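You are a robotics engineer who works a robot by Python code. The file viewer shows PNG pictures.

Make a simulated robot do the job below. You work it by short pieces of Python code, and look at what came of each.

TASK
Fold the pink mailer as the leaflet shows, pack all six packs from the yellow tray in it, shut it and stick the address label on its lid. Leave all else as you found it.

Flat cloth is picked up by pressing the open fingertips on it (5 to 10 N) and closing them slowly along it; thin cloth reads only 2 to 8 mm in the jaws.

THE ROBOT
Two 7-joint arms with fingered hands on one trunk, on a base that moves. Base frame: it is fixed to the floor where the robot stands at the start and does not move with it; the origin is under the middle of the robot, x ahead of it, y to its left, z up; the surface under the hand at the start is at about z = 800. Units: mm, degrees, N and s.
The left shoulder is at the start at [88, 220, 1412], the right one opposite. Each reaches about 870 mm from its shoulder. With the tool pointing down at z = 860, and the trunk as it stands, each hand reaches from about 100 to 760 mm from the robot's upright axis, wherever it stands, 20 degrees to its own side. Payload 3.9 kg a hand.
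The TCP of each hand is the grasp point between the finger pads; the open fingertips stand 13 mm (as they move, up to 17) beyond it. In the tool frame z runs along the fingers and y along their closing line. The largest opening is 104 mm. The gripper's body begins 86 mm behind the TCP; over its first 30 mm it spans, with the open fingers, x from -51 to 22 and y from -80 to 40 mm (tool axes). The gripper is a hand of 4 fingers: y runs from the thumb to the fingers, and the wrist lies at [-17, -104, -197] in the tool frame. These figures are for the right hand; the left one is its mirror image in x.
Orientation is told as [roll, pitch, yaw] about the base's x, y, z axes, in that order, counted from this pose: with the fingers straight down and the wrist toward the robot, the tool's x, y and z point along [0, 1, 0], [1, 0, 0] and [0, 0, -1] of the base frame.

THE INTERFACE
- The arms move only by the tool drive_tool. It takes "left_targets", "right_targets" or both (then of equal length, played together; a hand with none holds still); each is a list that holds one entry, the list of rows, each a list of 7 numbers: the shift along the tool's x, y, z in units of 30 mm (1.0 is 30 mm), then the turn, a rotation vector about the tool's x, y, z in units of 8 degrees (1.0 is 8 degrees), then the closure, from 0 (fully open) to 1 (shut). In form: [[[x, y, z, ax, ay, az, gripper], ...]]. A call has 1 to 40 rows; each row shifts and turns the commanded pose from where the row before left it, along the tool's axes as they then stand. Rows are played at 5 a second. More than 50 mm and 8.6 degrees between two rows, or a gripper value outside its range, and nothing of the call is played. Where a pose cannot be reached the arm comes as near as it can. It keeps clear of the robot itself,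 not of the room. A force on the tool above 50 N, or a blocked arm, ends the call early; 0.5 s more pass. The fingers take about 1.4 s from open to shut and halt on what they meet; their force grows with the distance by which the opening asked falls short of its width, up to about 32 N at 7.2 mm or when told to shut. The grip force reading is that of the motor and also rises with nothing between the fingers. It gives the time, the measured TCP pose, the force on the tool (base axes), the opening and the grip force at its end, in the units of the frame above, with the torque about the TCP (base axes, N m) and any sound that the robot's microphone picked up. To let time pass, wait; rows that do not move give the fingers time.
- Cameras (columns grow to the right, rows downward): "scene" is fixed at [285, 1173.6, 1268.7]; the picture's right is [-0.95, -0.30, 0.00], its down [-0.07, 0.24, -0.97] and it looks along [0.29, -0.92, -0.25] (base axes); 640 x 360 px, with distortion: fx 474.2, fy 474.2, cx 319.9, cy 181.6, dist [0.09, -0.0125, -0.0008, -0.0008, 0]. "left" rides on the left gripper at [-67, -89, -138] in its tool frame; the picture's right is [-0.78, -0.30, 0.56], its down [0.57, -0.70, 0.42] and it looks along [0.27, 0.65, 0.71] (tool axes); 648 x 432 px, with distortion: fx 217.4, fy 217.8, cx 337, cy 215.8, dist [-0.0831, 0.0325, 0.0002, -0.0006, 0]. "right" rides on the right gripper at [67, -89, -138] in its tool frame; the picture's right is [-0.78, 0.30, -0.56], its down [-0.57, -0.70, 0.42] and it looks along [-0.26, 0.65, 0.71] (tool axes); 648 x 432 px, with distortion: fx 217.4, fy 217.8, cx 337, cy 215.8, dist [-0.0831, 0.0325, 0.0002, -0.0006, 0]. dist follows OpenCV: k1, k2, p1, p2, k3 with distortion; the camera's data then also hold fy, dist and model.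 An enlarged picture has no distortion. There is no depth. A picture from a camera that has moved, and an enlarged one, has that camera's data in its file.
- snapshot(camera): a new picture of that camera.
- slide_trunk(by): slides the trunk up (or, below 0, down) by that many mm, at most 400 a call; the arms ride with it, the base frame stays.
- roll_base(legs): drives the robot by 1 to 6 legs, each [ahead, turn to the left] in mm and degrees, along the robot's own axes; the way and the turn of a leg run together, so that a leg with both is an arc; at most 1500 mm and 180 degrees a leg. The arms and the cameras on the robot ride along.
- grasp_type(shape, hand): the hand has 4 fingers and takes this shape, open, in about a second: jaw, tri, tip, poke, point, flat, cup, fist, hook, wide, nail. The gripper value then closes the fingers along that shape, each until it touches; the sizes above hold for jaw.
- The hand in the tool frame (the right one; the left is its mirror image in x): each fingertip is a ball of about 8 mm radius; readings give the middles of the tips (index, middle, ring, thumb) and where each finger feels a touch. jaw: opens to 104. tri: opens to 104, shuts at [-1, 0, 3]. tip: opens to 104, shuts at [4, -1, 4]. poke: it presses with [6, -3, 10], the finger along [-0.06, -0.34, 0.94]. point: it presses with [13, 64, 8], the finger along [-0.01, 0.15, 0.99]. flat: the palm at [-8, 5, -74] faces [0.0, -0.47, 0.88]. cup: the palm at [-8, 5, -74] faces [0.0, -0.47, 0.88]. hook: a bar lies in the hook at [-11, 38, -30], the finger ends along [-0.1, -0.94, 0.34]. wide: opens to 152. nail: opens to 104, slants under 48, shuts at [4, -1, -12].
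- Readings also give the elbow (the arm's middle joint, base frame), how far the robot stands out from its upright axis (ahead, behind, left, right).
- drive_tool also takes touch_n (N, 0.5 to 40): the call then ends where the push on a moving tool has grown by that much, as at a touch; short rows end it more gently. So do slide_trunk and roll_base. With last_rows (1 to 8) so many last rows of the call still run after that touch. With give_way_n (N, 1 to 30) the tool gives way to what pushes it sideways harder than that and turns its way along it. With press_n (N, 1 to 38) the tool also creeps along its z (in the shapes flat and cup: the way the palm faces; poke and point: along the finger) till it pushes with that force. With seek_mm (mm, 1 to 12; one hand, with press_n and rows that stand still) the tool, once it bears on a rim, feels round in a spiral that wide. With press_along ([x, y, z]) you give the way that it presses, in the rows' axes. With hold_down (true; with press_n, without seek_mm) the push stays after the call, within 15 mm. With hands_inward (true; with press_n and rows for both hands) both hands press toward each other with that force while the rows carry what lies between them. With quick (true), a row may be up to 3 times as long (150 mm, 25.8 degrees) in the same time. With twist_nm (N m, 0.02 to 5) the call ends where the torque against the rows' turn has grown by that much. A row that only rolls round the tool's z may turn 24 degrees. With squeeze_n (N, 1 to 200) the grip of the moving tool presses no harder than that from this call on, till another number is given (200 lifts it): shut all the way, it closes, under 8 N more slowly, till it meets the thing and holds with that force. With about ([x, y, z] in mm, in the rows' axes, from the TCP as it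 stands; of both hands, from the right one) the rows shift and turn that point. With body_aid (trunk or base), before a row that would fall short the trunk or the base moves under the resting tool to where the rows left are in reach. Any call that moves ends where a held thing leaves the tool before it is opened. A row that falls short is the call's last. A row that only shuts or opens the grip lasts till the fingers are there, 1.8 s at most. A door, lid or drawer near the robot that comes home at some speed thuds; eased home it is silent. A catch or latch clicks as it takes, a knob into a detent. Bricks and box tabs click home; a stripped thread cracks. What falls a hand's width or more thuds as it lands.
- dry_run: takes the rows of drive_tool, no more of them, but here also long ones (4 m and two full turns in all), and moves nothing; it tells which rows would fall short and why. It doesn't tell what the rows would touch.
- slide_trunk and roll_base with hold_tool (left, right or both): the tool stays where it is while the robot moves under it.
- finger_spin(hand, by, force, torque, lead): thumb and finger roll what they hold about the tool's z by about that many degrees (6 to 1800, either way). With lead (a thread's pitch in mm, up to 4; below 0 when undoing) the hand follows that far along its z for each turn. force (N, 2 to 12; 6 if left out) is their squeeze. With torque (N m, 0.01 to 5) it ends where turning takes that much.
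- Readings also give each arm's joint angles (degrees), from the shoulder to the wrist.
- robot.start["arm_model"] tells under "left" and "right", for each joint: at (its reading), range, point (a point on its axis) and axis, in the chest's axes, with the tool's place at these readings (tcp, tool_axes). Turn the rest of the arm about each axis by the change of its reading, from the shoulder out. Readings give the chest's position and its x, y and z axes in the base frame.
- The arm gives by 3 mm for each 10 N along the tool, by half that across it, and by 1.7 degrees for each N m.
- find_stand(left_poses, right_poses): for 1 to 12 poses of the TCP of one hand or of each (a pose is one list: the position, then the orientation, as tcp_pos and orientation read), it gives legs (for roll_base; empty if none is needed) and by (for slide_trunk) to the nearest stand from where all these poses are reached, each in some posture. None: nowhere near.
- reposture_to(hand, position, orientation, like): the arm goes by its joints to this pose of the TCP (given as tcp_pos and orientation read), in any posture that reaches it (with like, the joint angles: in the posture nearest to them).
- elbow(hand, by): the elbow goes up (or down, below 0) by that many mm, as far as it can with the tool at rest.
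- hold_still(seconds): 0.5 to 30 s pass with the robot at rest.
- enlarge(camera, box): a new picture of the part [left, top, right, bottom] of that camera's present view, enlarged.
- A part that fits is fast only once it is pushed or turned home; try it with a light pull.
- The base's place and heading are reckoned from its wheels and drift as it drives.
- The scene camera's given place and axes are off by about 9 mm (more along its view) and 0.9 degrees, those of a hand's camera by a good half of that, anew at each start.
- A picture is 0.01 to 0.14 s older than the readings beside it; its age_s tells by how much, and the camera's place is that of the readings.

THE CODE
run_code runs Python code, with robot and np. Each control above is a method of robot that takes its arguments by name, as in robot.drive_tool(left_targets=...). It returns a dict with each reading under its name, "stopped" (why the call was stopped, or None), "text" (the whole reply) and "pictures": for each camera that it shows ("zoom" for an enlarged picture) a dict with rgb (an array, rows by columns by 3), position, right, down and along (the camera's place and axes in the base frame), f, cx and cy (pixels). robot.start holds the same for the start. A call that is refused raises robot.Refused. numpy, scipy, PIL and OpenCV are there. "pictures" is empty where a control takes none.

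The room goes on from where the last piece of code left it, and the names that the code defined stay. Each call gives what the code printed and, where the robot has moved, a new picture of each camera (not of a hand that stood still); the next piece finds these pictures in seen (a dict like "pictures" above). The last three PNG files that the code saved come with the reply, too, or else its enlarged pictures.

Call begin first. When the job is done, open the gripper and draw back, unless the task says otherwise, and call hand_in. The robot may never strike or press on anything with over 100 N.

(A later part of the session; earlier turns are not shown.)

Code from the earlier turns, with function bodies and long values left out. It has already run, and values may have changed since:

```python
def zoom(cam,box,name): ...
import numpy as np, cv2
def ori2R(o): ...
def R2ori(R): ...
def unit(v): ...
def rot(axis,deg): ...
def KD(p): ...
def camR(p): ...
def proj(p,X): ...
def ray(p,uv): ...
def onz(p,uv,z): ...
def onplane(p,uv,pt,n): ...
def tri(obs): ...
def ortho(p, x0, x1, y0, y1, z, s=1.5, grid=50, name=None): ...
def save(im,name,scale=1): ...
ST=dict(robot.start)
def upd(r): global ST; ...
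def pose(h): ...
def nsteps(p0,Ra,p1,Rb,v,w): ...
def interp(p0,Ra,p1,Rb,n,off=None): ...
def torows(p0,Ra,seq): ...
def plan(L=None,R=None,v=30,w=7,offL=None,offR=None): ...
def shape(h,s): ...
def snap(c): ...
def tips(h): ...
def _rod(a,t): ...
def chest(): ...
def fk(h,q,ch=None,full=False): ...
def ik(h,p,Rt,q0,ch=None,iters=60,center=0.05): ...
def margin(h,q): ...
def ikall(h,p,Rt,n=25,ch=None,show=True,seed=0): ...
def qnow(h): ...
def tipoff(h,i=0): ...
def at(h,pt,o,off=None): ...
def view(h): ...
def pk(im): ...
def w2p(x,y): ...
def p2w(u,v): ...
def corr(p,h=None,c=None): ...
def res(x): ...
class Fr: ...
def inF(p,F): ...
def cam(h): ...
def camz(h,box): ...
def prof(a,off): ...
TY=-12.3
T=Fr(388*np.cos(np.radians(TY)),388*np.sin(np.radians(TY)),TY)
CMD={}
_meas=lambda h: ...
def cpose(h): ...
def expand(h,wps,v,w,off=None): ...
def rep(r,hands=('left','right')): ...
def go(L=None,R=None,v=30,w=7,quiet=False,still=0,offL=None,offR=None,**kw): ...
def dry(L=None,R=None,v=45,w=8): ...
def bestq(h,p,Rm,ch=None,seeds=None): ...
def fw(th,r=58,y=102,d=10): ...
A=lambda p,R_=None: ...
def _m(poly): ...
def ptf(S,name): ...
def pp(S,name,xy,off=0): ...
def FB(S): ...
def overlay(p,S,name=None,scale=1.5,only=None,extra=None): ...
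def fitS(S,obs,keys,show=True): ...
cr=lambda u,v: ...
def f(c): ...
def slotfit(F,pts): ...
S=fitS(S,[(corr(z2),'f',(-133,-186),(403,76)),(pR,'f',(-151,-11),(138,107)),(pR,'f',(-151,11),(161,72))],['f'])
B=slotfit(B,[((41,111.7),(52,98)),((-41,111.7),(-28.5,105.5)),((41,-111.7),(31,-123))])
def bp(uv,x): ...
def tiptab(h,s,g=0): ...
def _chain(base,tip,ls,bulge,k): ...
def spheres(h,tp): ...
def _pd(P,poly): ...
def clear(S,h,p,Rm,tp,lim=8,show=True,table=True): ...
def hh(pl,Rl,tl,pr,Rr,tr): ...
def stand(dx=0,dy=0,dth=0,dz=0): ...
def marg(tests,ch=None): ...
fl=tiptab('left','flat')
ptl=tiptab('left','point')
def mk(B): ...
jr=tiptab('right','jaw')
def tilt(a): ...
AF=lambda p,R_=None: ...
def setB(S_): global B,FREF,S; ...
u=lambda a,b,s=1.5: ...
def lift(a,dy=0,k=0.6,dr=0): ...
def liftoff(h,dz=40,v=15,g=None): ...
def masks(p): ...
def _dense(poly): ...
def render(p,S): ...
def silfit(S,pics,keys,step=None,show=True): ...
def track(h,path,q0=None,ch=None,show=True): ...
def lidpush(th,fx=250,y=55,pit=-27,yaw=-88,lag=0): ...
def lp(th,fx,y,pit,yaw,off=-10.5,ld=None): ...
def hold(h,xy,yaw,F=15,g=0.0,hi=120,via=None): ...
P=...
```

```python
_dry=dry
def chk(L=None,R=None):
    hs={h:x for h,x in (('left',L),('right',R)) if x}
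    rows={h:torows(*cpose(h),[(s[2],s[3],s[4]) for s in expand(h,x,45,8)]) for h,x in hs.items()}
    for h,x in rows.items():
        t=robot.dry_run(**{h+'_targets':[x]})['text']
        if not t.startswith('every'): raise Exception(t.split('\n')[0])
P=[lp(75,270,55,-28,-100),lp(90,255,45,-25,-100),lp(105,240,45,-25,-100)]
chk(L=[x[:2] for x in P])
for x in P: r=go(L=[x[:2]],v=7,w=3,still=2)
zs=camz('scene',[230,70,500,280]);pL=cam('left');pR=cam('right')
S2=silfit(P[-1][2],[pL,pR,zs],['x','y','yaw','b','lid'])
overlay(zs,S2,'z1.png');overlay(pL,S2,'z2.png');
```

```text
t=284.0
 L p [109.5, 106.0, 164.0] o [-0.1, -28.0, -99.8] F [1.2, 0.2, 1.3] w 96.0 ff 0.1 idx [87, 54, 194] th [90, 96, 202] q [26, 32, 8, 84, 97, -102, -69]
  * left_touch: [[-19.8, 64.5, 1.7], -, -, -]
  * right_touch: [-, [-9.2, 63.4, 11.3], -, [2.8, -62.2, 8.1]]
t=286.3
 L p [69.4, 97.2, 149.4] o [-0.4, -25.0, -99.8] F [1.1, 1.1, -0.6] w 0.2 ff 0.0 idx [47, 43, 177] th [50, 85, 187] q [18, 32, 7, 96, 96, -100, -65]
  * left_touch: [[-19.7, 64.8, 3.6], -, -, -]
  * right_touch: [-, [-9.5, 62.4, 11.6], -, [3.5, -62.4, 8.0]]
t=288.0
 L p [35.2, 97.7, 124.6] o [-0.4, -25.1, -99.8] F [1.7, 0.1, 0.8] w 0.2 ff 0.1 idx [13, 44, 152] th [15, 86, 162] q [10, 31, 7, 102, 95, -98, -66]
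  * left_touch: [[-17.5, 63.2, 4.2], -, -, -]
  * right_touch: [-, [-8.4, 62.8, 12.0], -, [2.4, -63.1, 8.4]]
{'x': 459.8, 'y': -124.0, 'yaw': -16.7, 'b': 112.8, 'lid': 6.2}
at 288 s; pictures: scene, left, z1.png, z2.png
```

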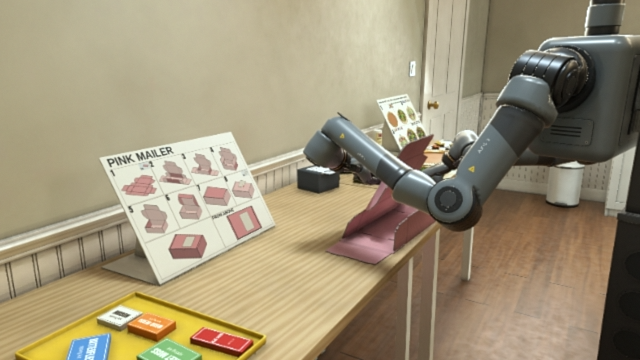

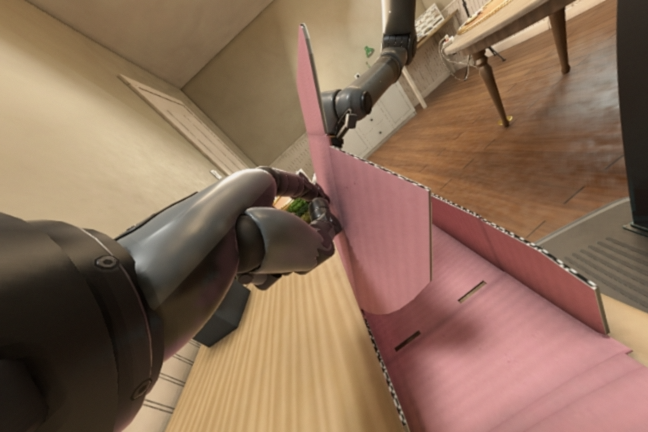

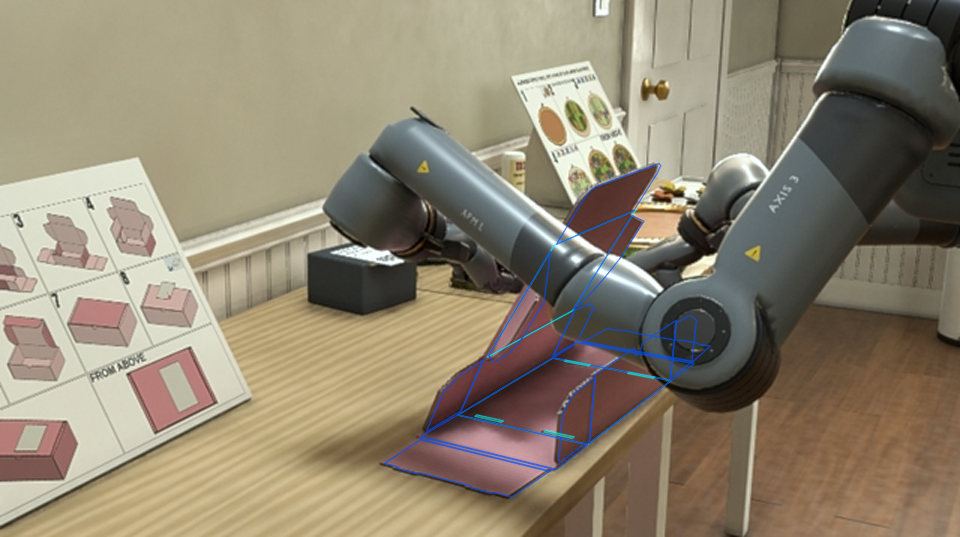

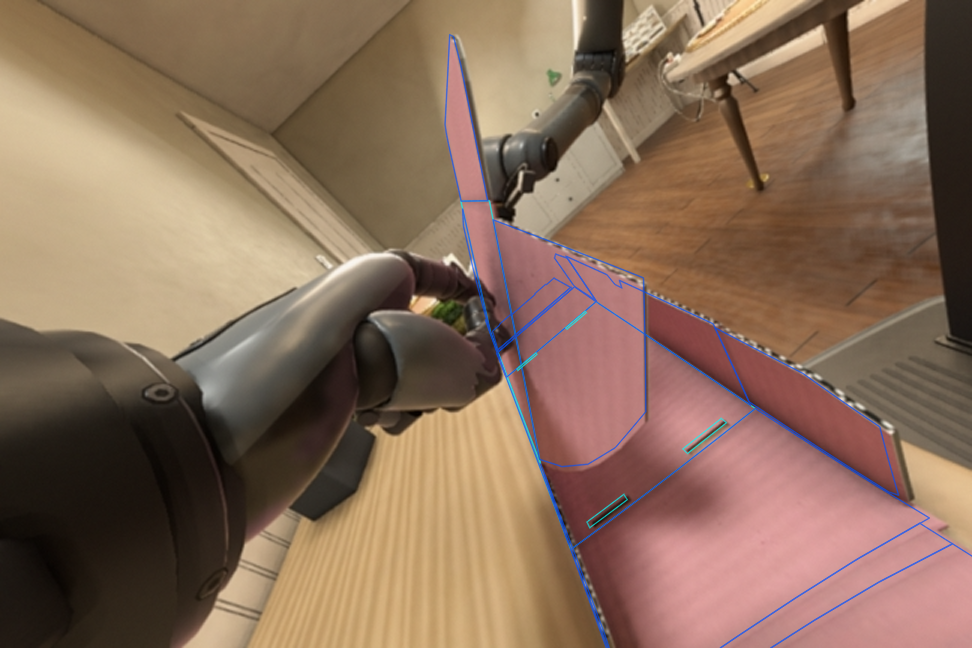

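```python
setB(dict(S,x=S2['x'],y=S2['y'],yaw=S2['yaw']))
x=lp(123,240,45,-25,-100,ld=7); r=go(L=[x[:2]],v=5,w=3,still=4)
zs=camz('scene',[230,70,500,280]);pL=cam('left');pR=cam('right')
S2=silfit(x[2],[pL,pR,zs],['b','lid'])
r=go(L=[lp(100,240,45,-25,-100,ld=4)[:2],lp(76,240,45,-25,-100,ld=2)[:2]],v=7,still=3)
zs=camz('scene',[230,70,500,280]);pL=cam('left');pR=cam('right')
S2=silfit(dict(S,b=88),[pL,pR,zs],['b','lid','f','lfL'])
overlay(zs,S2,'z1.png');overlay(pR,S2,'z2.png');
```

```text
t=292.7
 L p [8.2, 97.4, 112.4] o [-0.3, -25.1, -99.7] F [0.8, 0.0, 1.0] w 0.2 ff 0.0 idx [-14, 44, 140] th [-12, 85, 150] q [4, 30, 8, 108, 95, -97, -66]
  * left_touch: [[-17.5, 61.6, 4.5], -, -, -]
  * right_touch: [-, [-9.2, 63.3, 11.6], -, [3.4, -61.7, 7.4]]
{'b': 123.5, 'lid': 5.5}
t=300.2
 L p [145.6, 98.9, 133.0] o [-0.3, -24.9, -99.8] F [0.4, 0.8, 0.3] w 95.8 ff 0.0 idx [123, 45, 160] th [126, 87, 170] q [32, 32, 3, 73, 93, -99, -75]
  * right_touch: [-, [-8.8, 63.2, 12.0], -, [4.5, -64.5, 8.0]]
{'b': 94.5, 'lid': 2.4, 'f': 87.5, 'lfL': 31.3}
at 301 s; pictures: scene, left, z1.png, z2.png
```

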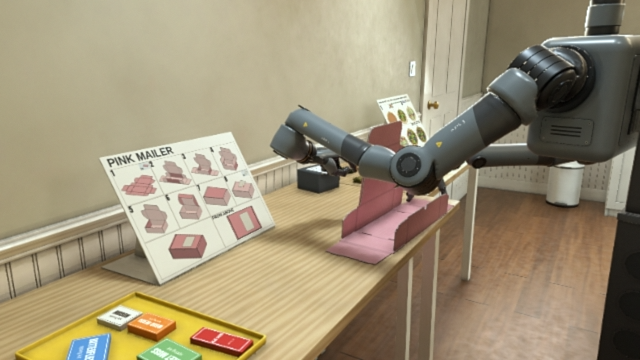

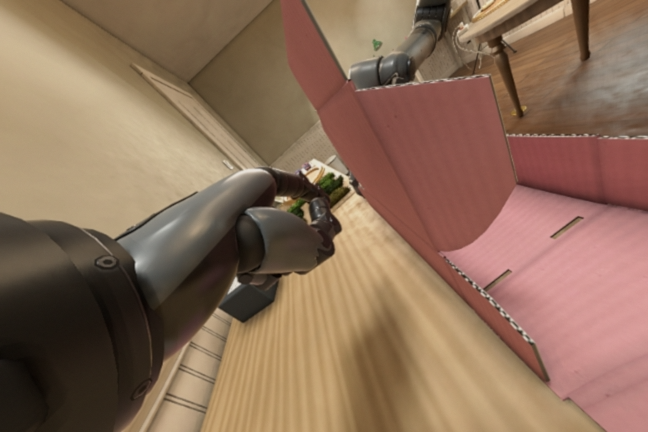

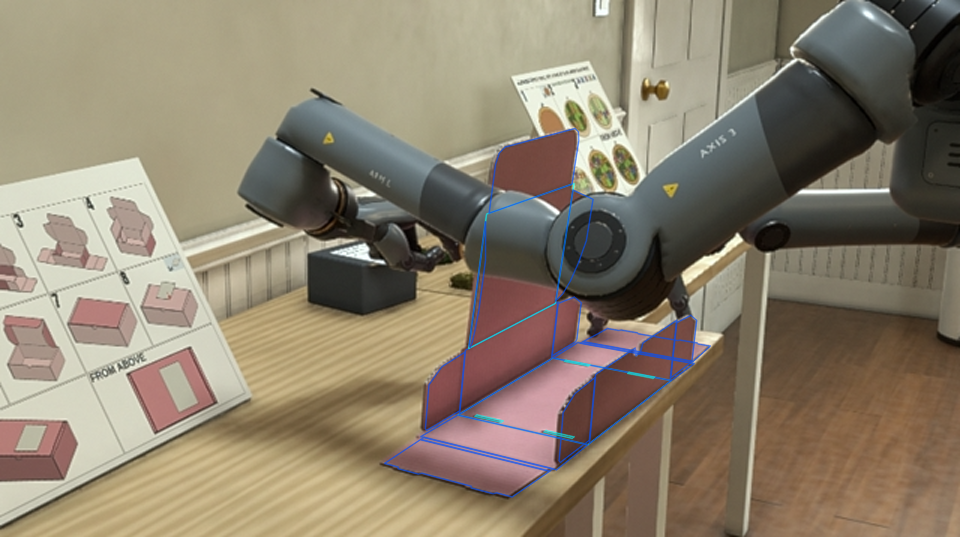

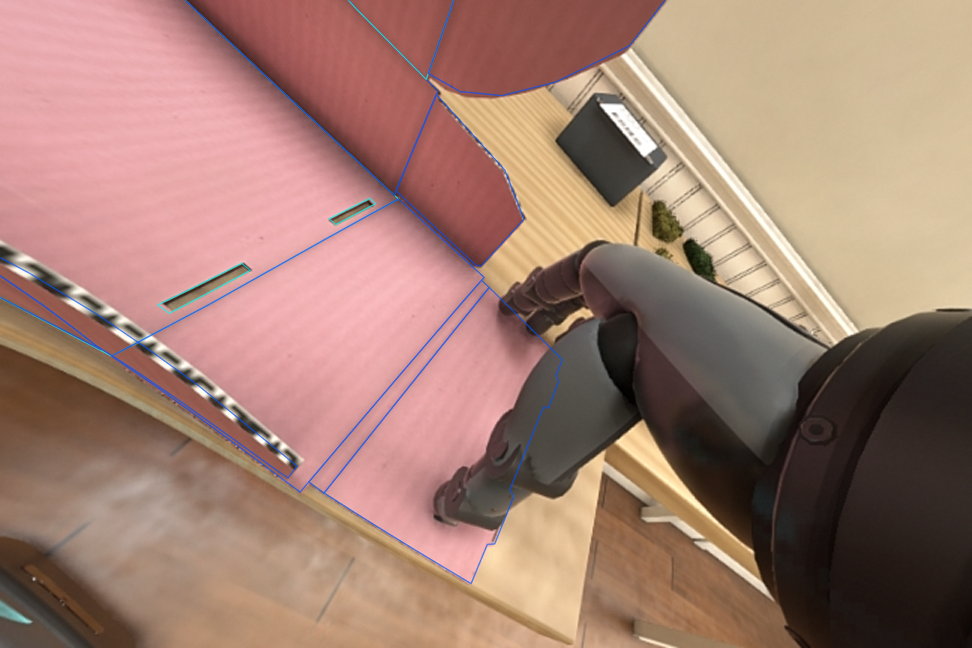

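```python
setB(dict(S,b=94.5,lid=2.4,f=87.5,lfL=31.3))
def frame2(yv,zv):
    y=unit(yv); z=np.array(zv,float); z=unit(z-y*(z@y)); return np.c_[np.cross(y,z),y,z]
def couple(h,pf,pt,zv,sh='jaw',fi=0):
    # finger fi at pf, thumb at pt (world); tool z near zv. Gives pos,R,g
    d=np.linalg.norm(pf-pt); gs=np.linspace(0,1,101); g=gs[np.argmin([abs(np.linalg.norm(tiptab(h,sh,x)[fi]-tiptab(h,sh,x)[3])-d) for x in gs])]
    tp=tiptab(h,sh,g); Rm=frame2(pf-pt,zv)@frame2(tp[fi]-tp[3],[0,0,1]).T
    return pf-Rm@tp[fi],Rm,float(g)
def flapc(a,dz=0,gap=0):
    S2=dict(S,lfL=a); pf=B.w(pp(S2,'lid',(278,93),-10.5-gap)+[0,0,dz]); pt=B.w(pp(S2,'lfL',(250,162),10.5+gap)+[0,0,dz])
    return (*couple('left',pf,pt,B.R@[-0.1,-0.3,-1]),S2)
P=[flapc(33,70,5),flapc(33,0,5),flapc(31),flapc(10),flapc(-10),flapc(-30)]
for p,Rm,g,S2 in P: print(np.round(B.l(p)),np.round(R2ori(B.R.T@Rm)),g,end=''); clear(S2,'left',p,Rm,tiptab('left','jaw',g))
pre=[lp(70,240,200,-25,-95,ld=2)[:2],(B.w([100,250,240]),B.Rw([0,-15,-70]))]
track('left',pre+P);
```

```text
[ 46. 123. 258.] [-20. -24. -35.] 0.36    {}
[ 46. 123. 188.] [-20. -24. -35.] 0.36    {'lid': (6, 'idxT'), 'lfL': (2, 'th1')}
[ 47. 125. 188.] [-19. -24. -43.] 0.4    {'lid': (0, 'idxT'), 'tuck': (7, 'idx1'), 'lfL': (-3, 'th2')}
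[ 57. 129. 189.] [-15. -23. -60.] 0.41000000000000003    {'lid': (0, 'idxT'), 'tuck': (7, 'idx2'), 'lfL': (-2, 'th2')}
[ 66. 129. 191.] [-11. -22. -75.] 0.43    {'lid': (0, 'idxT'), 'tuck': (6, 'idx2'), 'lfL': (0, 'thT')}
[ 76. 127. 192.] [ -6. -22. -91.] 0.46    {'lid': (0, 'idxT'), 'tuck': (4, 'idx2'), 'lfL': (0, 'thT')}
  q [  37   52   -8   49  111 -101  -92] marg 14 err 0 0 elbow [-150.  348.  312.]
  q [  3  70  13 104 112 -74 -48] marg 40 err 0 0 elbow [-279.  445.  336.]
  q [-16  64  15 136  86 -44   5] marg 8 err 0 0 elbow [-349.  448.  309.]
  q [-18  59   6 132  81 -40  -2] marg 11 err 0 0 elbow [-362.  436.  283.]
  q [-14  60   8 128  94 -45 -15] marg 16 err 0 0 elbow [-346.  436.  285.]
  q [ -3  58   6 117 105 -61 -32] marg 26 err 0 0 elbow [-302.  421.  273.]
  q [  8  55   3 108 109 -75 -45] marg 36 err 0 0 elbow [-259.  404.  270.]
  q [ 18  55  -3  98 113 -85 -57] marg 29 err 0 0 elbow [-219.  388.  279.]
at 301 s; pictures: none, as the robot has not moved
```

```python
def look(S_,keys,names=('z1.png','z2.png'),show=('scene','left'),box=[230,70,500,280],use=('scene','left','right')):
    global PICS
    PICS={'scene':camz('scene',box),'left':cam('left'),'right':cam('right')}
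    S2=silfit(S_,[PICS[k] for k in use],keys) if keys else S_
    for k,n in zip(show,names): overlay(PICS[k],S2,n)
    return S2
pre=[lp(80,240,190,-25,-90,ld=2)[:2],(B.w([90,260,230]),B.Rw([0,-15,-70]))]
chk(L=pre+[x[:2] for x in P]); r=go(L=pre,v=20,quiet=True)
shape('left','jaw')
r=go(L=[(P[0][0]+[0,0,10]+B.R@[0,40,0],P[0][1],P[0][2]),P[0][:3]],v=20,still=2)
r=go(L=[P[1][:3]],v=8,touch_n=3)
look(S,None,show=('left','scene'));
```

```text
t=309.4
 L p [46.0, 123.6, 259.6] o [-19.7, -23.6, -35.7] F [-0.0, -0.2, 0.3] w 65.9 ff 0.2 idx [70, 91, 276] th [15, 145, 241] q [-4, 32, 18, 136, 71, -74, 0]
  * right_touch: [-, [-8.9, 62.4, 12.2], -, [3.6, -65.0, 8.0]]
t=312.8
 L p [46.5, 122.9, 189.2] o [-19.8, -23.6, -35.7] F [0.1, 0.3, 0.7] w 65.9 ff 0.1 idx [70, 91, 205] th [16, 144, 170] q [-10, 28, 13, 132, 68, -68, -10]
  * right_touch: [-, [-8.1, 63.4, 12.5], -, [3.8, -65.0, 7.7]]
at 313 s; pictures: scene, left, z1.png, z2.png
```

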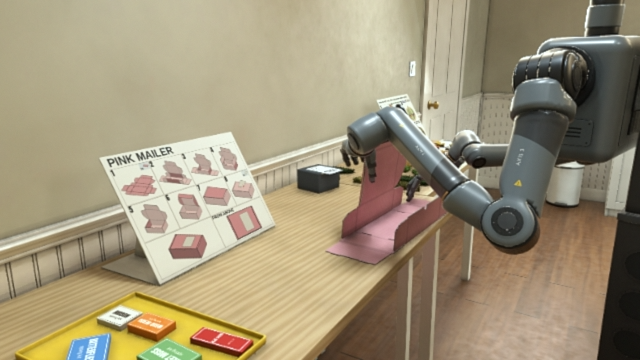

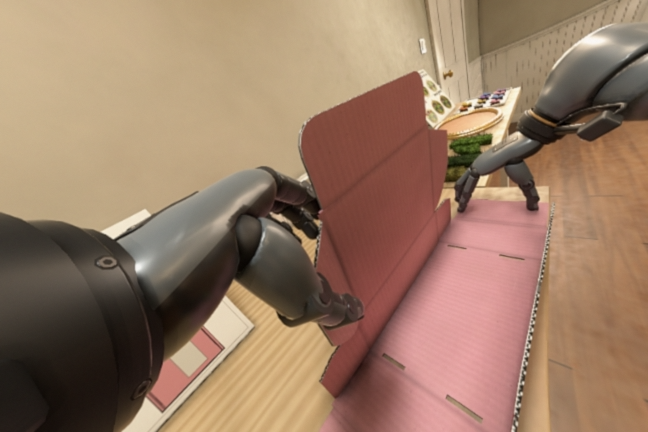

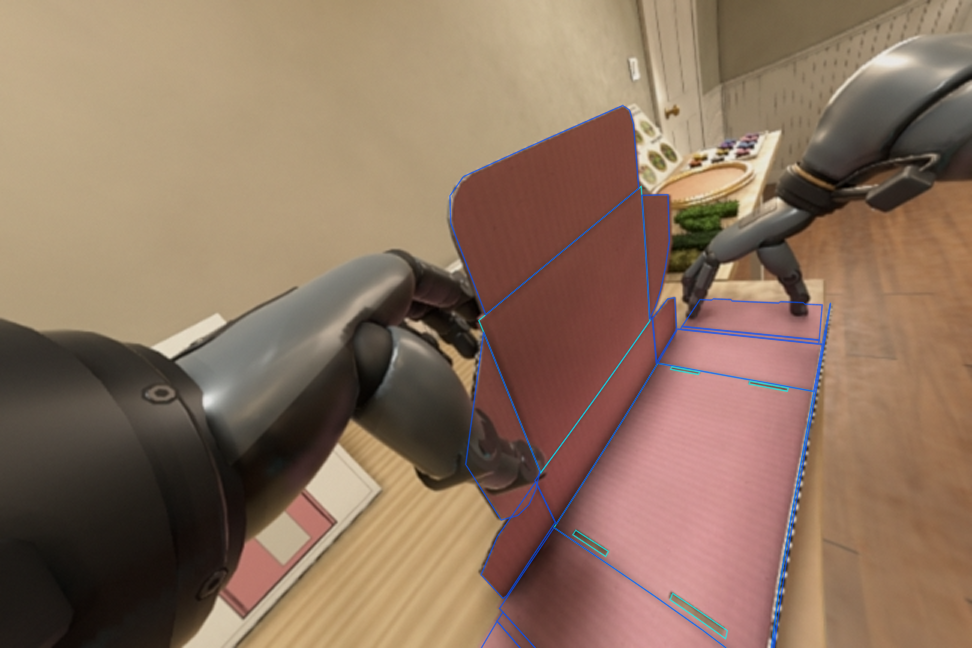

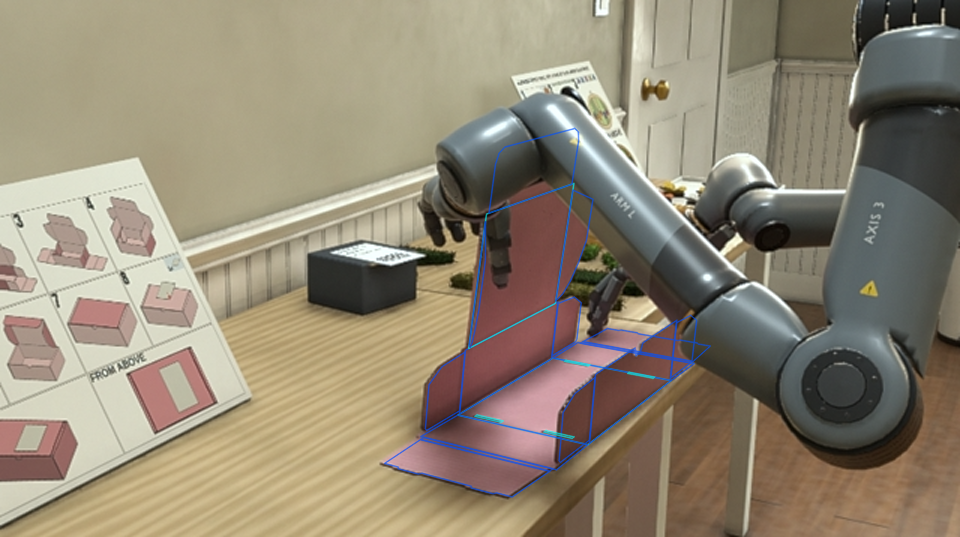

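```python
for a in(31,10,-10,-27):
    x=flapc(a); r=go(L=[x[:3]],v=5,w=3,still=2)
look(x[3],['lfL','b'],show=('left',),names=('z1.png',));
r=go(L=[flapc(0,0,1)[:3],flapc(18,0,5)[:3]],v=5,w=3,still=2)
S2=look(dict(S,lfL=3),['lfL','b','lid'],show=('left','right'),names=('z2.png','z3.png'));
```

```text
t=316.3
 L p [47.0, 124.7, 189.4] o [-18.5, -24.1, -43.3] F [0.1, 0.1, 0.6] w 61.8 ff 0.1 idx [65, 92, 205] th [22, 148, 171] q [-7, 30, 15, 128, 77, -72, -17]
  * right_touch: [-, [-7.9, 63.5, 12.0], -, [4.3, -65.0, 8.7]]
t=318.5
 L p [57.8, 127.5, 191.1] o [-14.9, -23.3, -59.2] F [0.1, -1.4, -0.1] w 61.2 ff 0.0 idx [66, 92, 206] th [38, 158, 173] q [1, 35, 15, 118, 88, -80, -30]
  * left_touch: [[-15.8, 34.6, 4.3], -, -, [7.2, -41.7, -24.1]]
  * right_touch: [-, [-7.8, 61.7, 12.4], -, [3.3, -64.2, 7.9]]
  !! left off by 2.5 mm 0.6 deg [ 1.2 -1.3  1.8]
t=320.4
 L p [66.2, 129.0, 192.2] o [-11.0, -22.5, -74.9] F [0.2, 0.5, 0.7] w 56.6 ff 1.2 idx [65, 93, 204] th [56, 159, 176] q [10, 38, 12, 108, 96, -89, -41]
  * left_touch: [[-16.8, 34.2, 6.3], -, -, [7.3, -39.3, -22.0]]
  * right_touch: [-, [-8.1, 64.4, 12.0], -, [3.6, -64.7, 7.2]]
t=322.2
 L p [75.8, 127.4, 192.6] o [-6.9, -22.1, -88.5] F [-0.5, 0.3, -0.6] w 57.6 ff 0.1 idx [66, 93, 204] th [75, 162, 175] q [17, 39, 9, 100, 99, -96, -51]
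  * left_touch: [[-16.4, 35.1, 5.0], -, -, [6.5, -33.9, 2.9]]
  * right_touch: [-, [-7.6, 63.5, 11.9], -, [3.6, -65.1, 8.0]]
{'lfL': -24.3, 'b': 94.4}
t=328.1
 L p [52.6, 126.4, 189.3] o [-17.8, -23.0, -46.7] F [0.3, -0.5, -0.6] w 65.9 ff 0.1 idx [70, 91, 205] th [27, 153, 170] q [-5, 33, 15, 126, 80, -73, -19]
  * right_touch: [-, [-7.6, 62.6, 12.7], -, [3.7, -63.8, 7.2]]
{'lfL': -6.8, 'b': 94.9, 'lid': 2.1}
at 329 s; pictures: scene, left, z1.png, z2.png, z3.png
```

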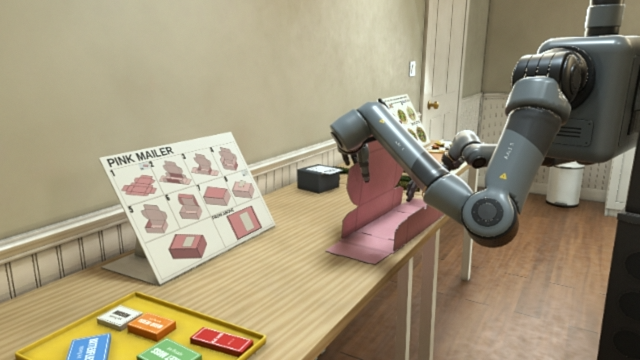

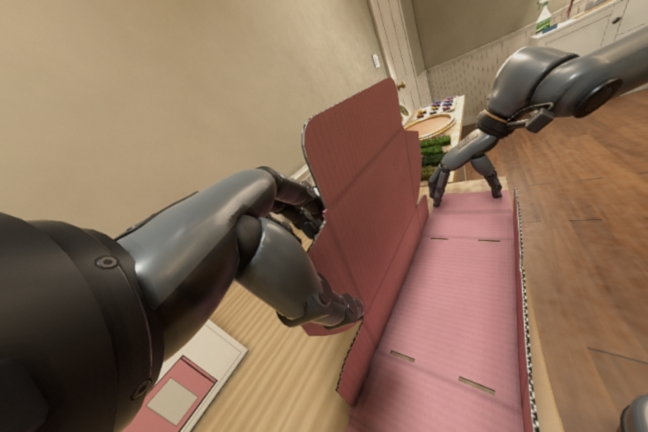

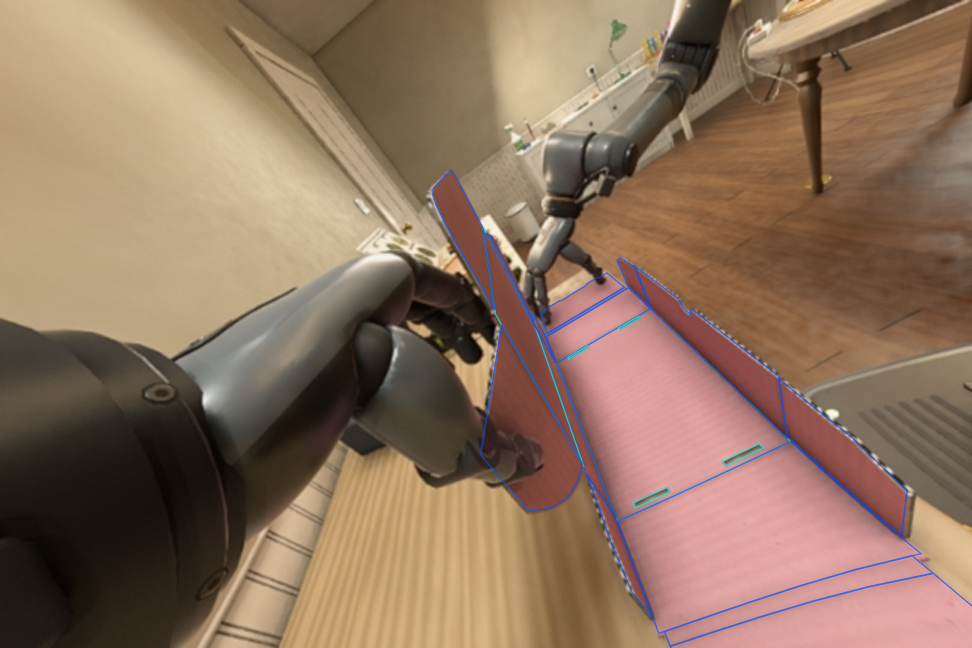

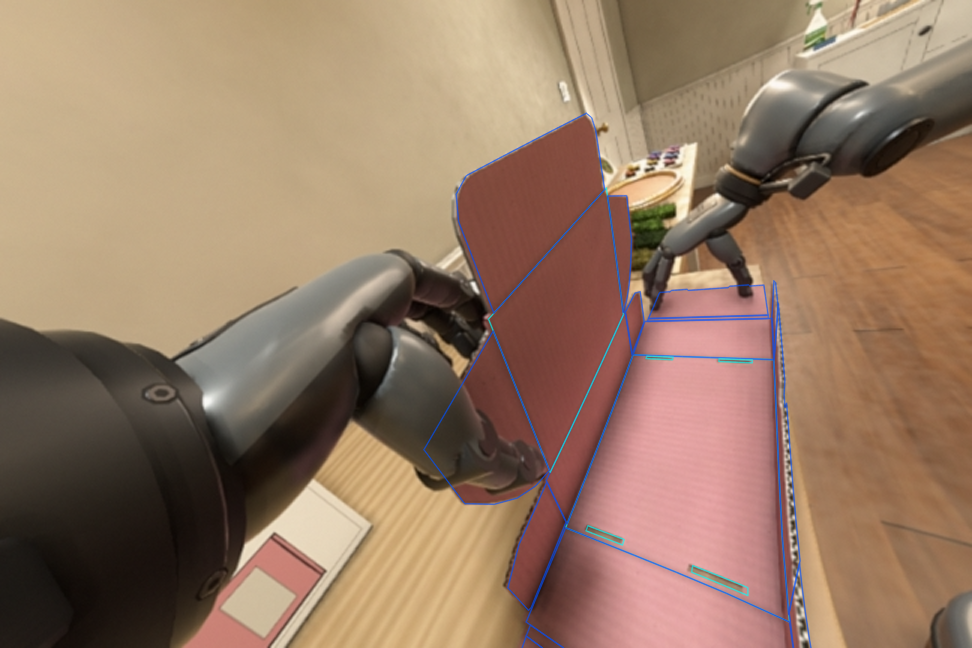

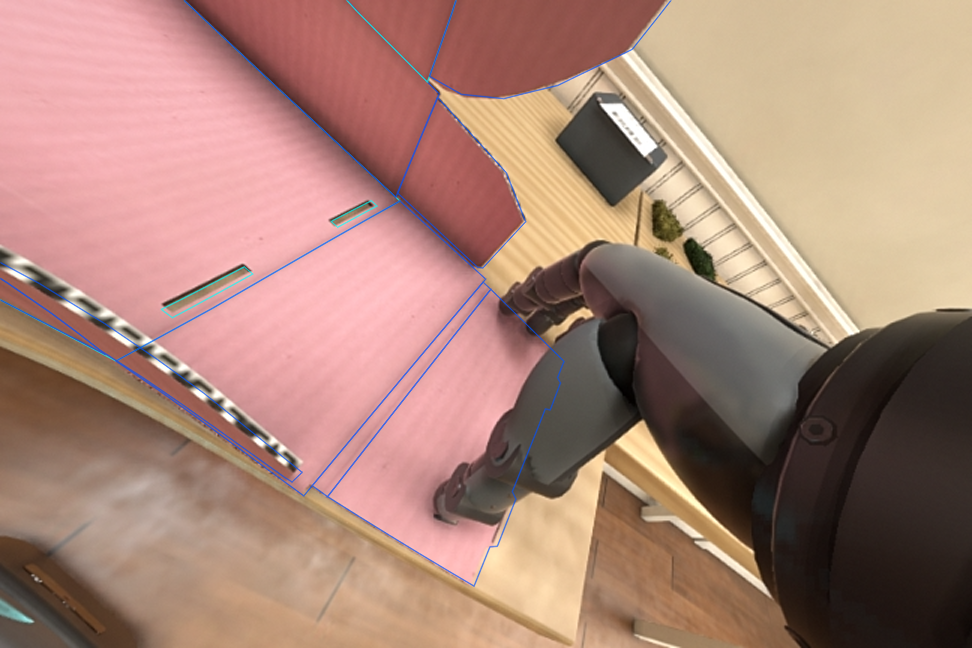

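```python
x=flapc(22,75,6); r=go(L=[flapc(22,0,6)[:3],x[:3],(B.w([60,230,290]),B.Rw([0,10,-70]))],v=15,still=2)
S2=look(dict(S,lfL=8),['lfL','b','lid'],show=('left','scene'));
```

```text
t=333.9
 L p [61.7, 229.2, 291.1] o [-0.5, 10.2, -70.2] F [0.5, -0.6, 0.0] w 67.0 ff 0.1 idx [64, 188, 280] th [46, 270, 296] q [18, 66, 9, 116, 93, -100, -25]
  * right_touch: [-, [-8.1, 63.3, 11.4], -, [3.7, -64.2, 8.8]]
{'lfL': -8.0, 'b': 94.7, 'lid': 2.7}
at 334 s; pictures: scene, left, z1.png, z2.png
```

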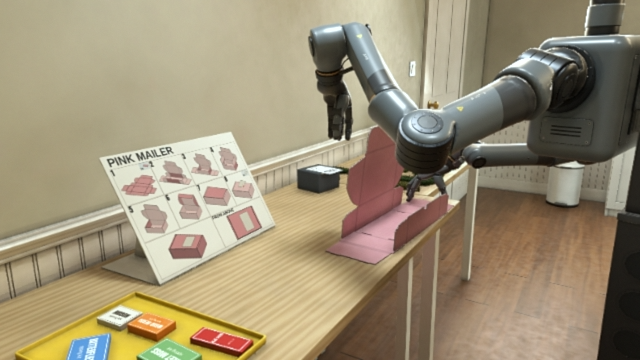

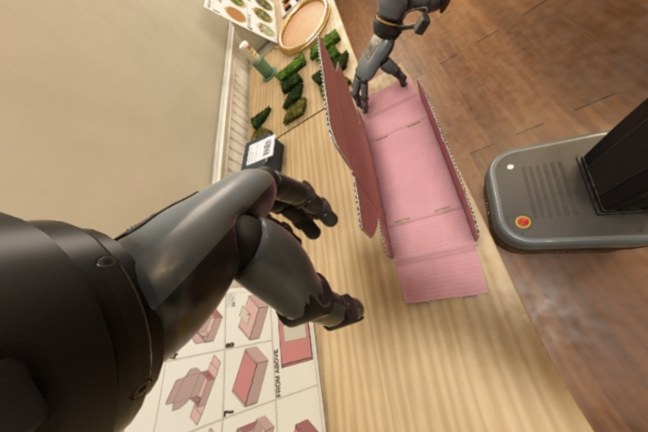

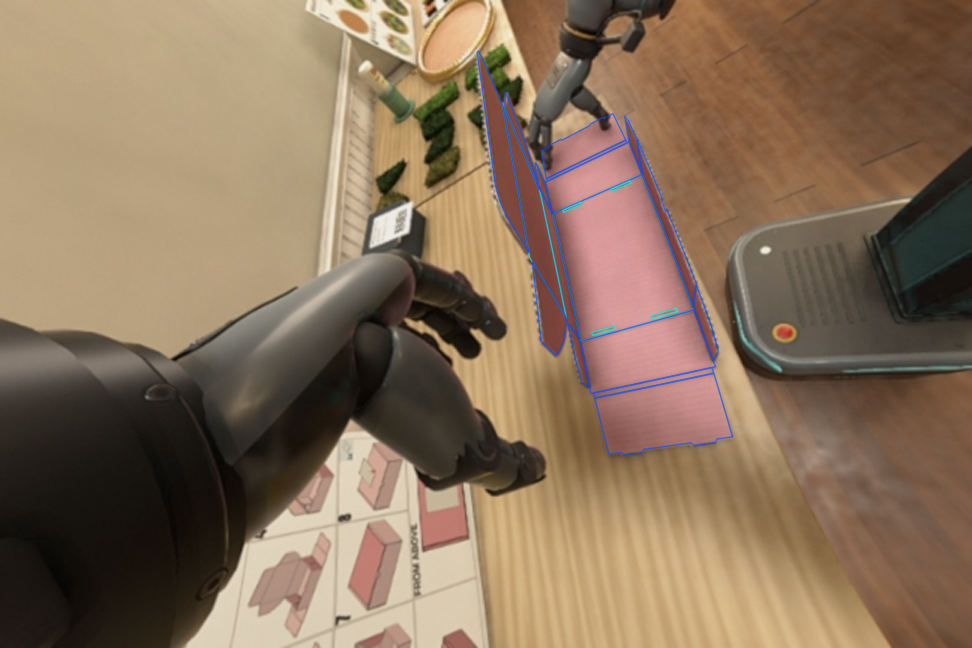

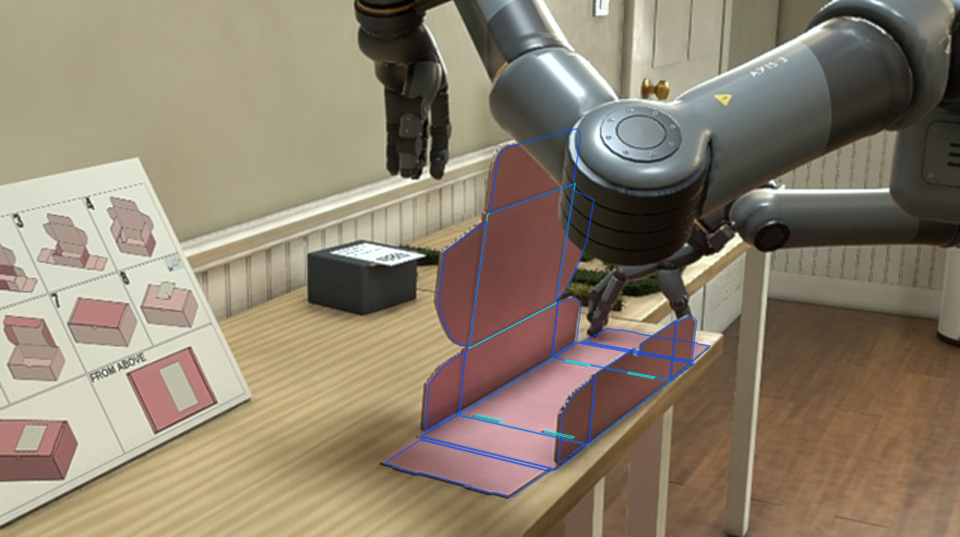

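```python
setB(S2)
r=go(L=[(B.w([-20,230,230]),B.Rw([0,0,-50]))],v=25,quiet=True)
shape('left','point')
def lpf(th,fx=185,y=50,off=10.5,pit=-10,yaw=-45):
    S2=dict(S,b=th); return (*at('left',B.w(pp(S2,'lid',(fx,y),off)),B.Rw([0,pit,yaw]),ptl[0]),S2)
P=[lpf(95,off=50,y=90,fx=215),lpf(95,off=25),lpf(95),lpf(85),lpf(74)]
for p,Rm,S2 in P: clear(S2,'left',p,Rm,ptl,lim=15)
chk(L=[x[:2] for x in P])
r=go(L=[x[:2] for x in P[:2]],v=20,quiet=True)
r=go(L=[x[:2] for x in P[2:]],v=5,still=4)
look(dict(S,b=74),['b','lid'],show=('left',),names=('z1.png',))
r=go(L=[lpf(90)[:2],lpf(95,off=30)[:2]],v=6,still=3,quiet=True)
S2=look(dict(S,b=90),['b','lid'],show=('scene',),names=('z2.png',))
```

```text
{}
    {'lid': (8, 'ring0'), 'lfL': (7, 'ring0')}
    {'lid': (-2, 'idx2'), 'lfL': (-7, 'ring0')}
    {'lid': (1, 'idxT'), 'lfL': (4, 'ring1')}
    {'lid': (1, 'idxT'), 'lfL': (9, 'ring1')}
t=345.6
 L p [60.0, 101.8, 99.1] o [-0.2, -9.6, -44.8] F [0.7, 0.0, -0.3] w 95.9 ff 0.0 idx [95, 49, 111] th [65, 71, 130] q [-5, 16, -1, 126, 36, -76, -21]
  * right_touch: [-, [-8.4, 63.3, 12.1], -, [3.9, -64.0, 9.6]]
{'b': 76.1, 'lid': -0.4}
{'b': 81.4, 'lid': -0.7}
at 351 s; pictures: scene, left, z1.png, z2.png
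```

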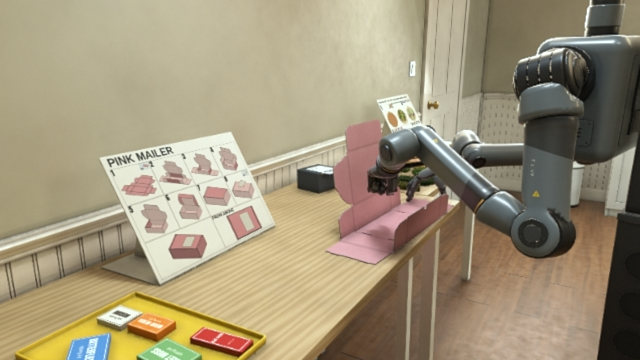

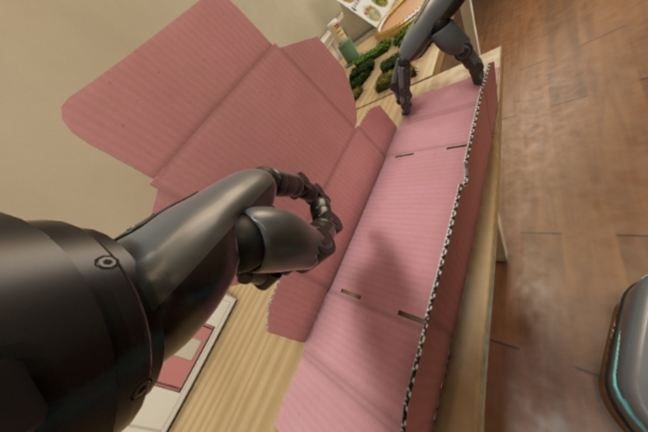

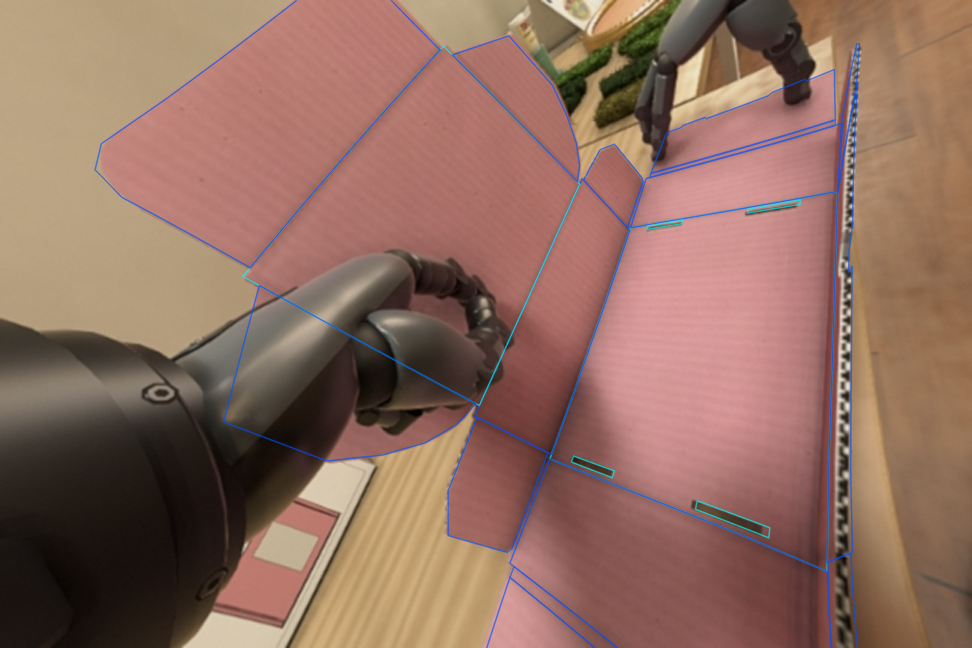

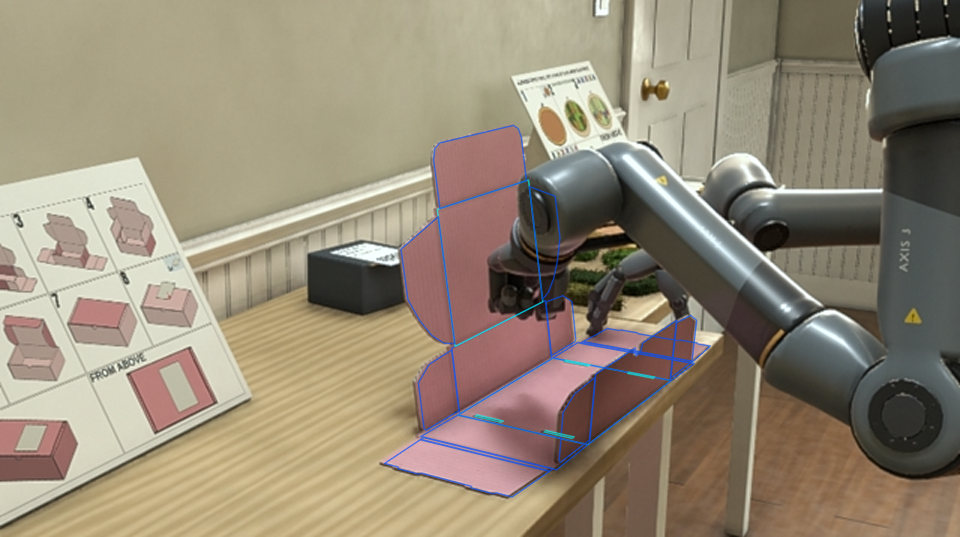

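```python
setB(S2)
PT={'left':tiptab('left','point'),'right':tiptab('right','point')}
def earp(name,phi,pit,yaw,r=52,hgt=42,off=-10.5,Sx=None):
    h='left' if name[-1]=='L' else 'right'; sy=1 if h=='left' else -1; sx=-1 if name[1]=='F' else 1
    S2=dict(Sx or S); S2[name]=phi
    return (*at(h,B.w(pp(S2,name,(sx*(76+hgt),sy*(114+r)),off)),B.Rw([0,pit,yaw*sy]),PT[h][0]),S2)
def earpath(name,top=124):
    if name[1]=='F': return [earp(name,0,-5,-40,off=-28,hgt=110),earp(name,0,-5,-40,off=-25,hgt=45)]+[earp(name,a,-5,y,hgt=45) for a,y in((0,-40),(20,-42),(40,-45),(60,-50),(80,-55),(100,-60),(112,-65),(top,-68))]
    return [earp(name,0,-20,-85,r=120,off=-30,hgt=75),earp(name,0,-20,-85,r=58,off=-25)]+[earp(name,a,p,y,r=rr) for a,p,y,rr in((0,-20,-85,58),(20,-20,-85,57),(40,-18,-82,55),(60,-15,-78,53),(80,-12,-72,52),(100,-10,-68,52),(112,-10,-65,52),(top,-10,-62,52))]
Rh=B.Rw([0,0,60])
for nme in('eFL','eBL'):
    P=earpath(nme); print(nme)
    for p,Rm,S2 in P: print(np.round(B.l(p+Rm@ptl[0])),hh(p,Rm,ptl,B.w([0,-45,14]),Rh,jr),end=''); clear(dict(S2,b=92) if nme=='eBL' and S2[nme]>10 else S2,'left',p,Rm,ptl,lim=6)
    track('left',P[::3]);
clear(dict(S,b=95),'right',B.w([0,-45,15]),Rh,jr,lim=20);
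```

```text
eFL
[-109.  166.  110.] (190, 'idxT', 'idx1')    {}
[-103.  166.   45.] (178, 'idx2', 'idx1')    {}
[-88. 166.  46.] (170, 'idxT', 'idx1')    {'eFL': (-2, 'idx2')}
[-70. 166.  47.] (160, 'idxT', 'idx1')    {'eFL': (-1, 'idx2')}
[-53. 161.  48.] (147, 'idxT', 'idx1')    {'eFL': (-1, 'idx2')}
[-38. 149.  48.] (131, 'idxT', 'idx1')    {'eFL': (-1, 'idx2')}
[-29. 133.  49.] (113, 'idxT', 'idx1')    {'eFL': (-1, 'idx2')}
[-25. 115.  49.] (95, 'idxT', 'idx1')    {'eFL': (0, 'idx2')}
[-26. 104.  49.] (85, 'idxT', 'idx1')    {'eFL': (0, 'idx2')}
[-29.  94.  49.] (77, 'idxT', 'idx1')    {'eFL': (0, 'idx2')}
  q [-53  10  16 144  51 -74 -37] marg 0 err 104 14 elbow [-586.  252.  238.]
  q [-41  13  12 142  48 -70 -40] marg 2 err 0 0 elbow [-535.  268.  201.]
  q [-28  25   9 133  56 -73 -41] marg 10 err 0 0 elbow [-459.  320.  187.]
  q [-21  34   3 129  64 -73 -44] marg 14 err 0 0 elbow [-413.  354.  197.]
eBL
[117. 234.  71.] (226, 'idxT', 'mid1')    {}
[107. 172.  39.] (162, 'idxT', 'mid2')    {}
[ 93. 172.  41.] (157, 'idxT', 'mid2')    {'eBL': (-3, 'idx2')}
[ 73. 171.  44.] (150, 'idxT', 'idx2')    {}
[ 55. 163.  47.] (137, 'idxT', 'idx2')    {}
[ 42. 150.  49.] (122, 'idxT', 'idx2')    {'eBL': (5, 'idxT')}
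[ 33. 133.  50.] (105, 'idxT', 'idx2')    {'eBL': (2, 'idxT')}
[ 30. 115.  51.] (87, 'idxT', 'idx1')    {'eBL': (-1, 'idxT')}
[ 31. 104.  51.] (76, 'idxT', 'idx1')    {'eBL': (-3, 'idxT')}
[34. 94. 50.] (66, 'idxT', 'idx1')    {'eBL': (-4, 'idxT')}
  q [ 21  48   3  60 101 -93 -90] marg 22 err 0 0 elbow [-206.  363.  263.]
  q [  8  47   0  80 103 -82 -83] marg 33 err 0 0 elbow [-264.  375.  236.]
  q [-11  51   1 111  91 -63 -58] marg 33 err 0 0 elbow [-346.  407.  246.]
  q [-15  51  -5 121  74 -53 -37] marg 22 err 0 0 elbow [-363.  407.  244.]
    {'base': (0, 'midT'), 'b': (3, 'ring2'), 'lid': (7, 'ring0'), 'sR': (14, 'thT'), 'TABLE': (2, 'midT')}
at 351 s; pictures: none, as the robot has not moved
```

```python
Bsave,Ssave=B,dict(S)
Bt=Fr(*T.w([42,-15,0])[:2],TY); setB(dict(S,x=Bt.o[0],y=Bt.o[1],yaw=Bt.yaw))
tests=[('left',*x[:2]) for x in (earpath('eFL')[0],earpath('eFL')[1],earpath('eFL')[-1],earpath('eBL')[0],earpath('eBL')[1],earpath('eBL')[-1])]
tests+=[('left',*at('left',B.w([-60,175,-20]),B.Rw([0,-40,-20]),ptl[0])),('left',B.w([0,200,135]),B.Rw([0,0,-90])),('left',B.w([0,100,75]),B.Rw([0,-30,-90])),('left',B.w([0,114,25]),B.Rw([0,0,-90])),('left',B.w([5,50,14]),B.Rw([0,0,-60]))]
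for d in(480,540,600):
    for z in(1170,1230,1300):
        ch=(B.w([-d,0,z-800]),B.R); print(d,z,marg(tests,ch))
setB(Ssave); print(ST['chest position'],ST['robot x, y, heading'],Bt.l([*ST['robot x, y, heading'][:2],800]))
```

```text
480 1170 [-1, 1, 12, 40, 51, 27, 22, 42, 47, 47, 23]
480 1230 [-1, 8, 23, 31, 42, 34, 30, 45, 54, 47, 30]
480 1300 [9, 19, 35, -1, 30, 45, 45, 51, 65, 47, 41]
540 1170 [3, 2, 34, -1, 30, 37, 33, 54, 62, 51, 35]
540 1230 [2, 11, 33, -1, -1, 40, 37, 59, 60, 51, 42]
540 1300 [11, 23, 39, -1, -1, 50, 50, 59, 59, 60, 53]
600 1170 [3, 9, 41, -1, -1, 48, 41, 49, 55, 53, 50]
600 1230 [8, 17, 43, -1, -1, 55, 47, 52, 52, 54, 57]
600 1300 [17, 29, 53, -1, -1, 66, 57, 55, 36, 56, 58]
[-4.0, -11.9, 1226.7] [1.5, -11.8, -27.1] [-426.02067308    3.7904078     0.        ]
at 351 s; pictures: none, as the robot has not moved
```

```python
r=go(L=[(B.w([0,190,170]),B.Rw([0,0,-45]))],v=20,quiet=True)
liftoff('right',120)
r=upd(robot.roll_base(legs=[[-40,0],[0,14.8],[-30,0]]));CMD.clear();print(ST['robot x, y, heading'],r['stopped'])
r=upd(robot.slide_trunk(by=60));CMD.clear();rep(r);print(ST['chest position'],Bt.l([*ST['robot x, y, heading'][:2],800]))
```

```text
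[-67.5, 12.5, -12.1] None
t=361.2
 L p [-138.9, 310.0, 230.5] o [-0.1, 0.4, -29.8] F [0.2, -0.5, 0.5] w 95.9 ff 0.0 idx [-92, 268, 230] th [-122, 279, 257] q [-6, 24, 14, 139, 49, -98, -17]
 R p [-22.5, -98.2, 182.8] o [0.0, -0.5, 22.7] F [0.0, -0.5, -0.7] w 94.8 ff 0.1 idx [27, -64, 180] th [-78, -121, 182] q [17, 44, -38, 127, 23, -76, 40]
[-64.4, 12.8, 1285.6] [-498.51575155   12.85482165    0.        ]
at 361 s; pictures: scene, right, left
```

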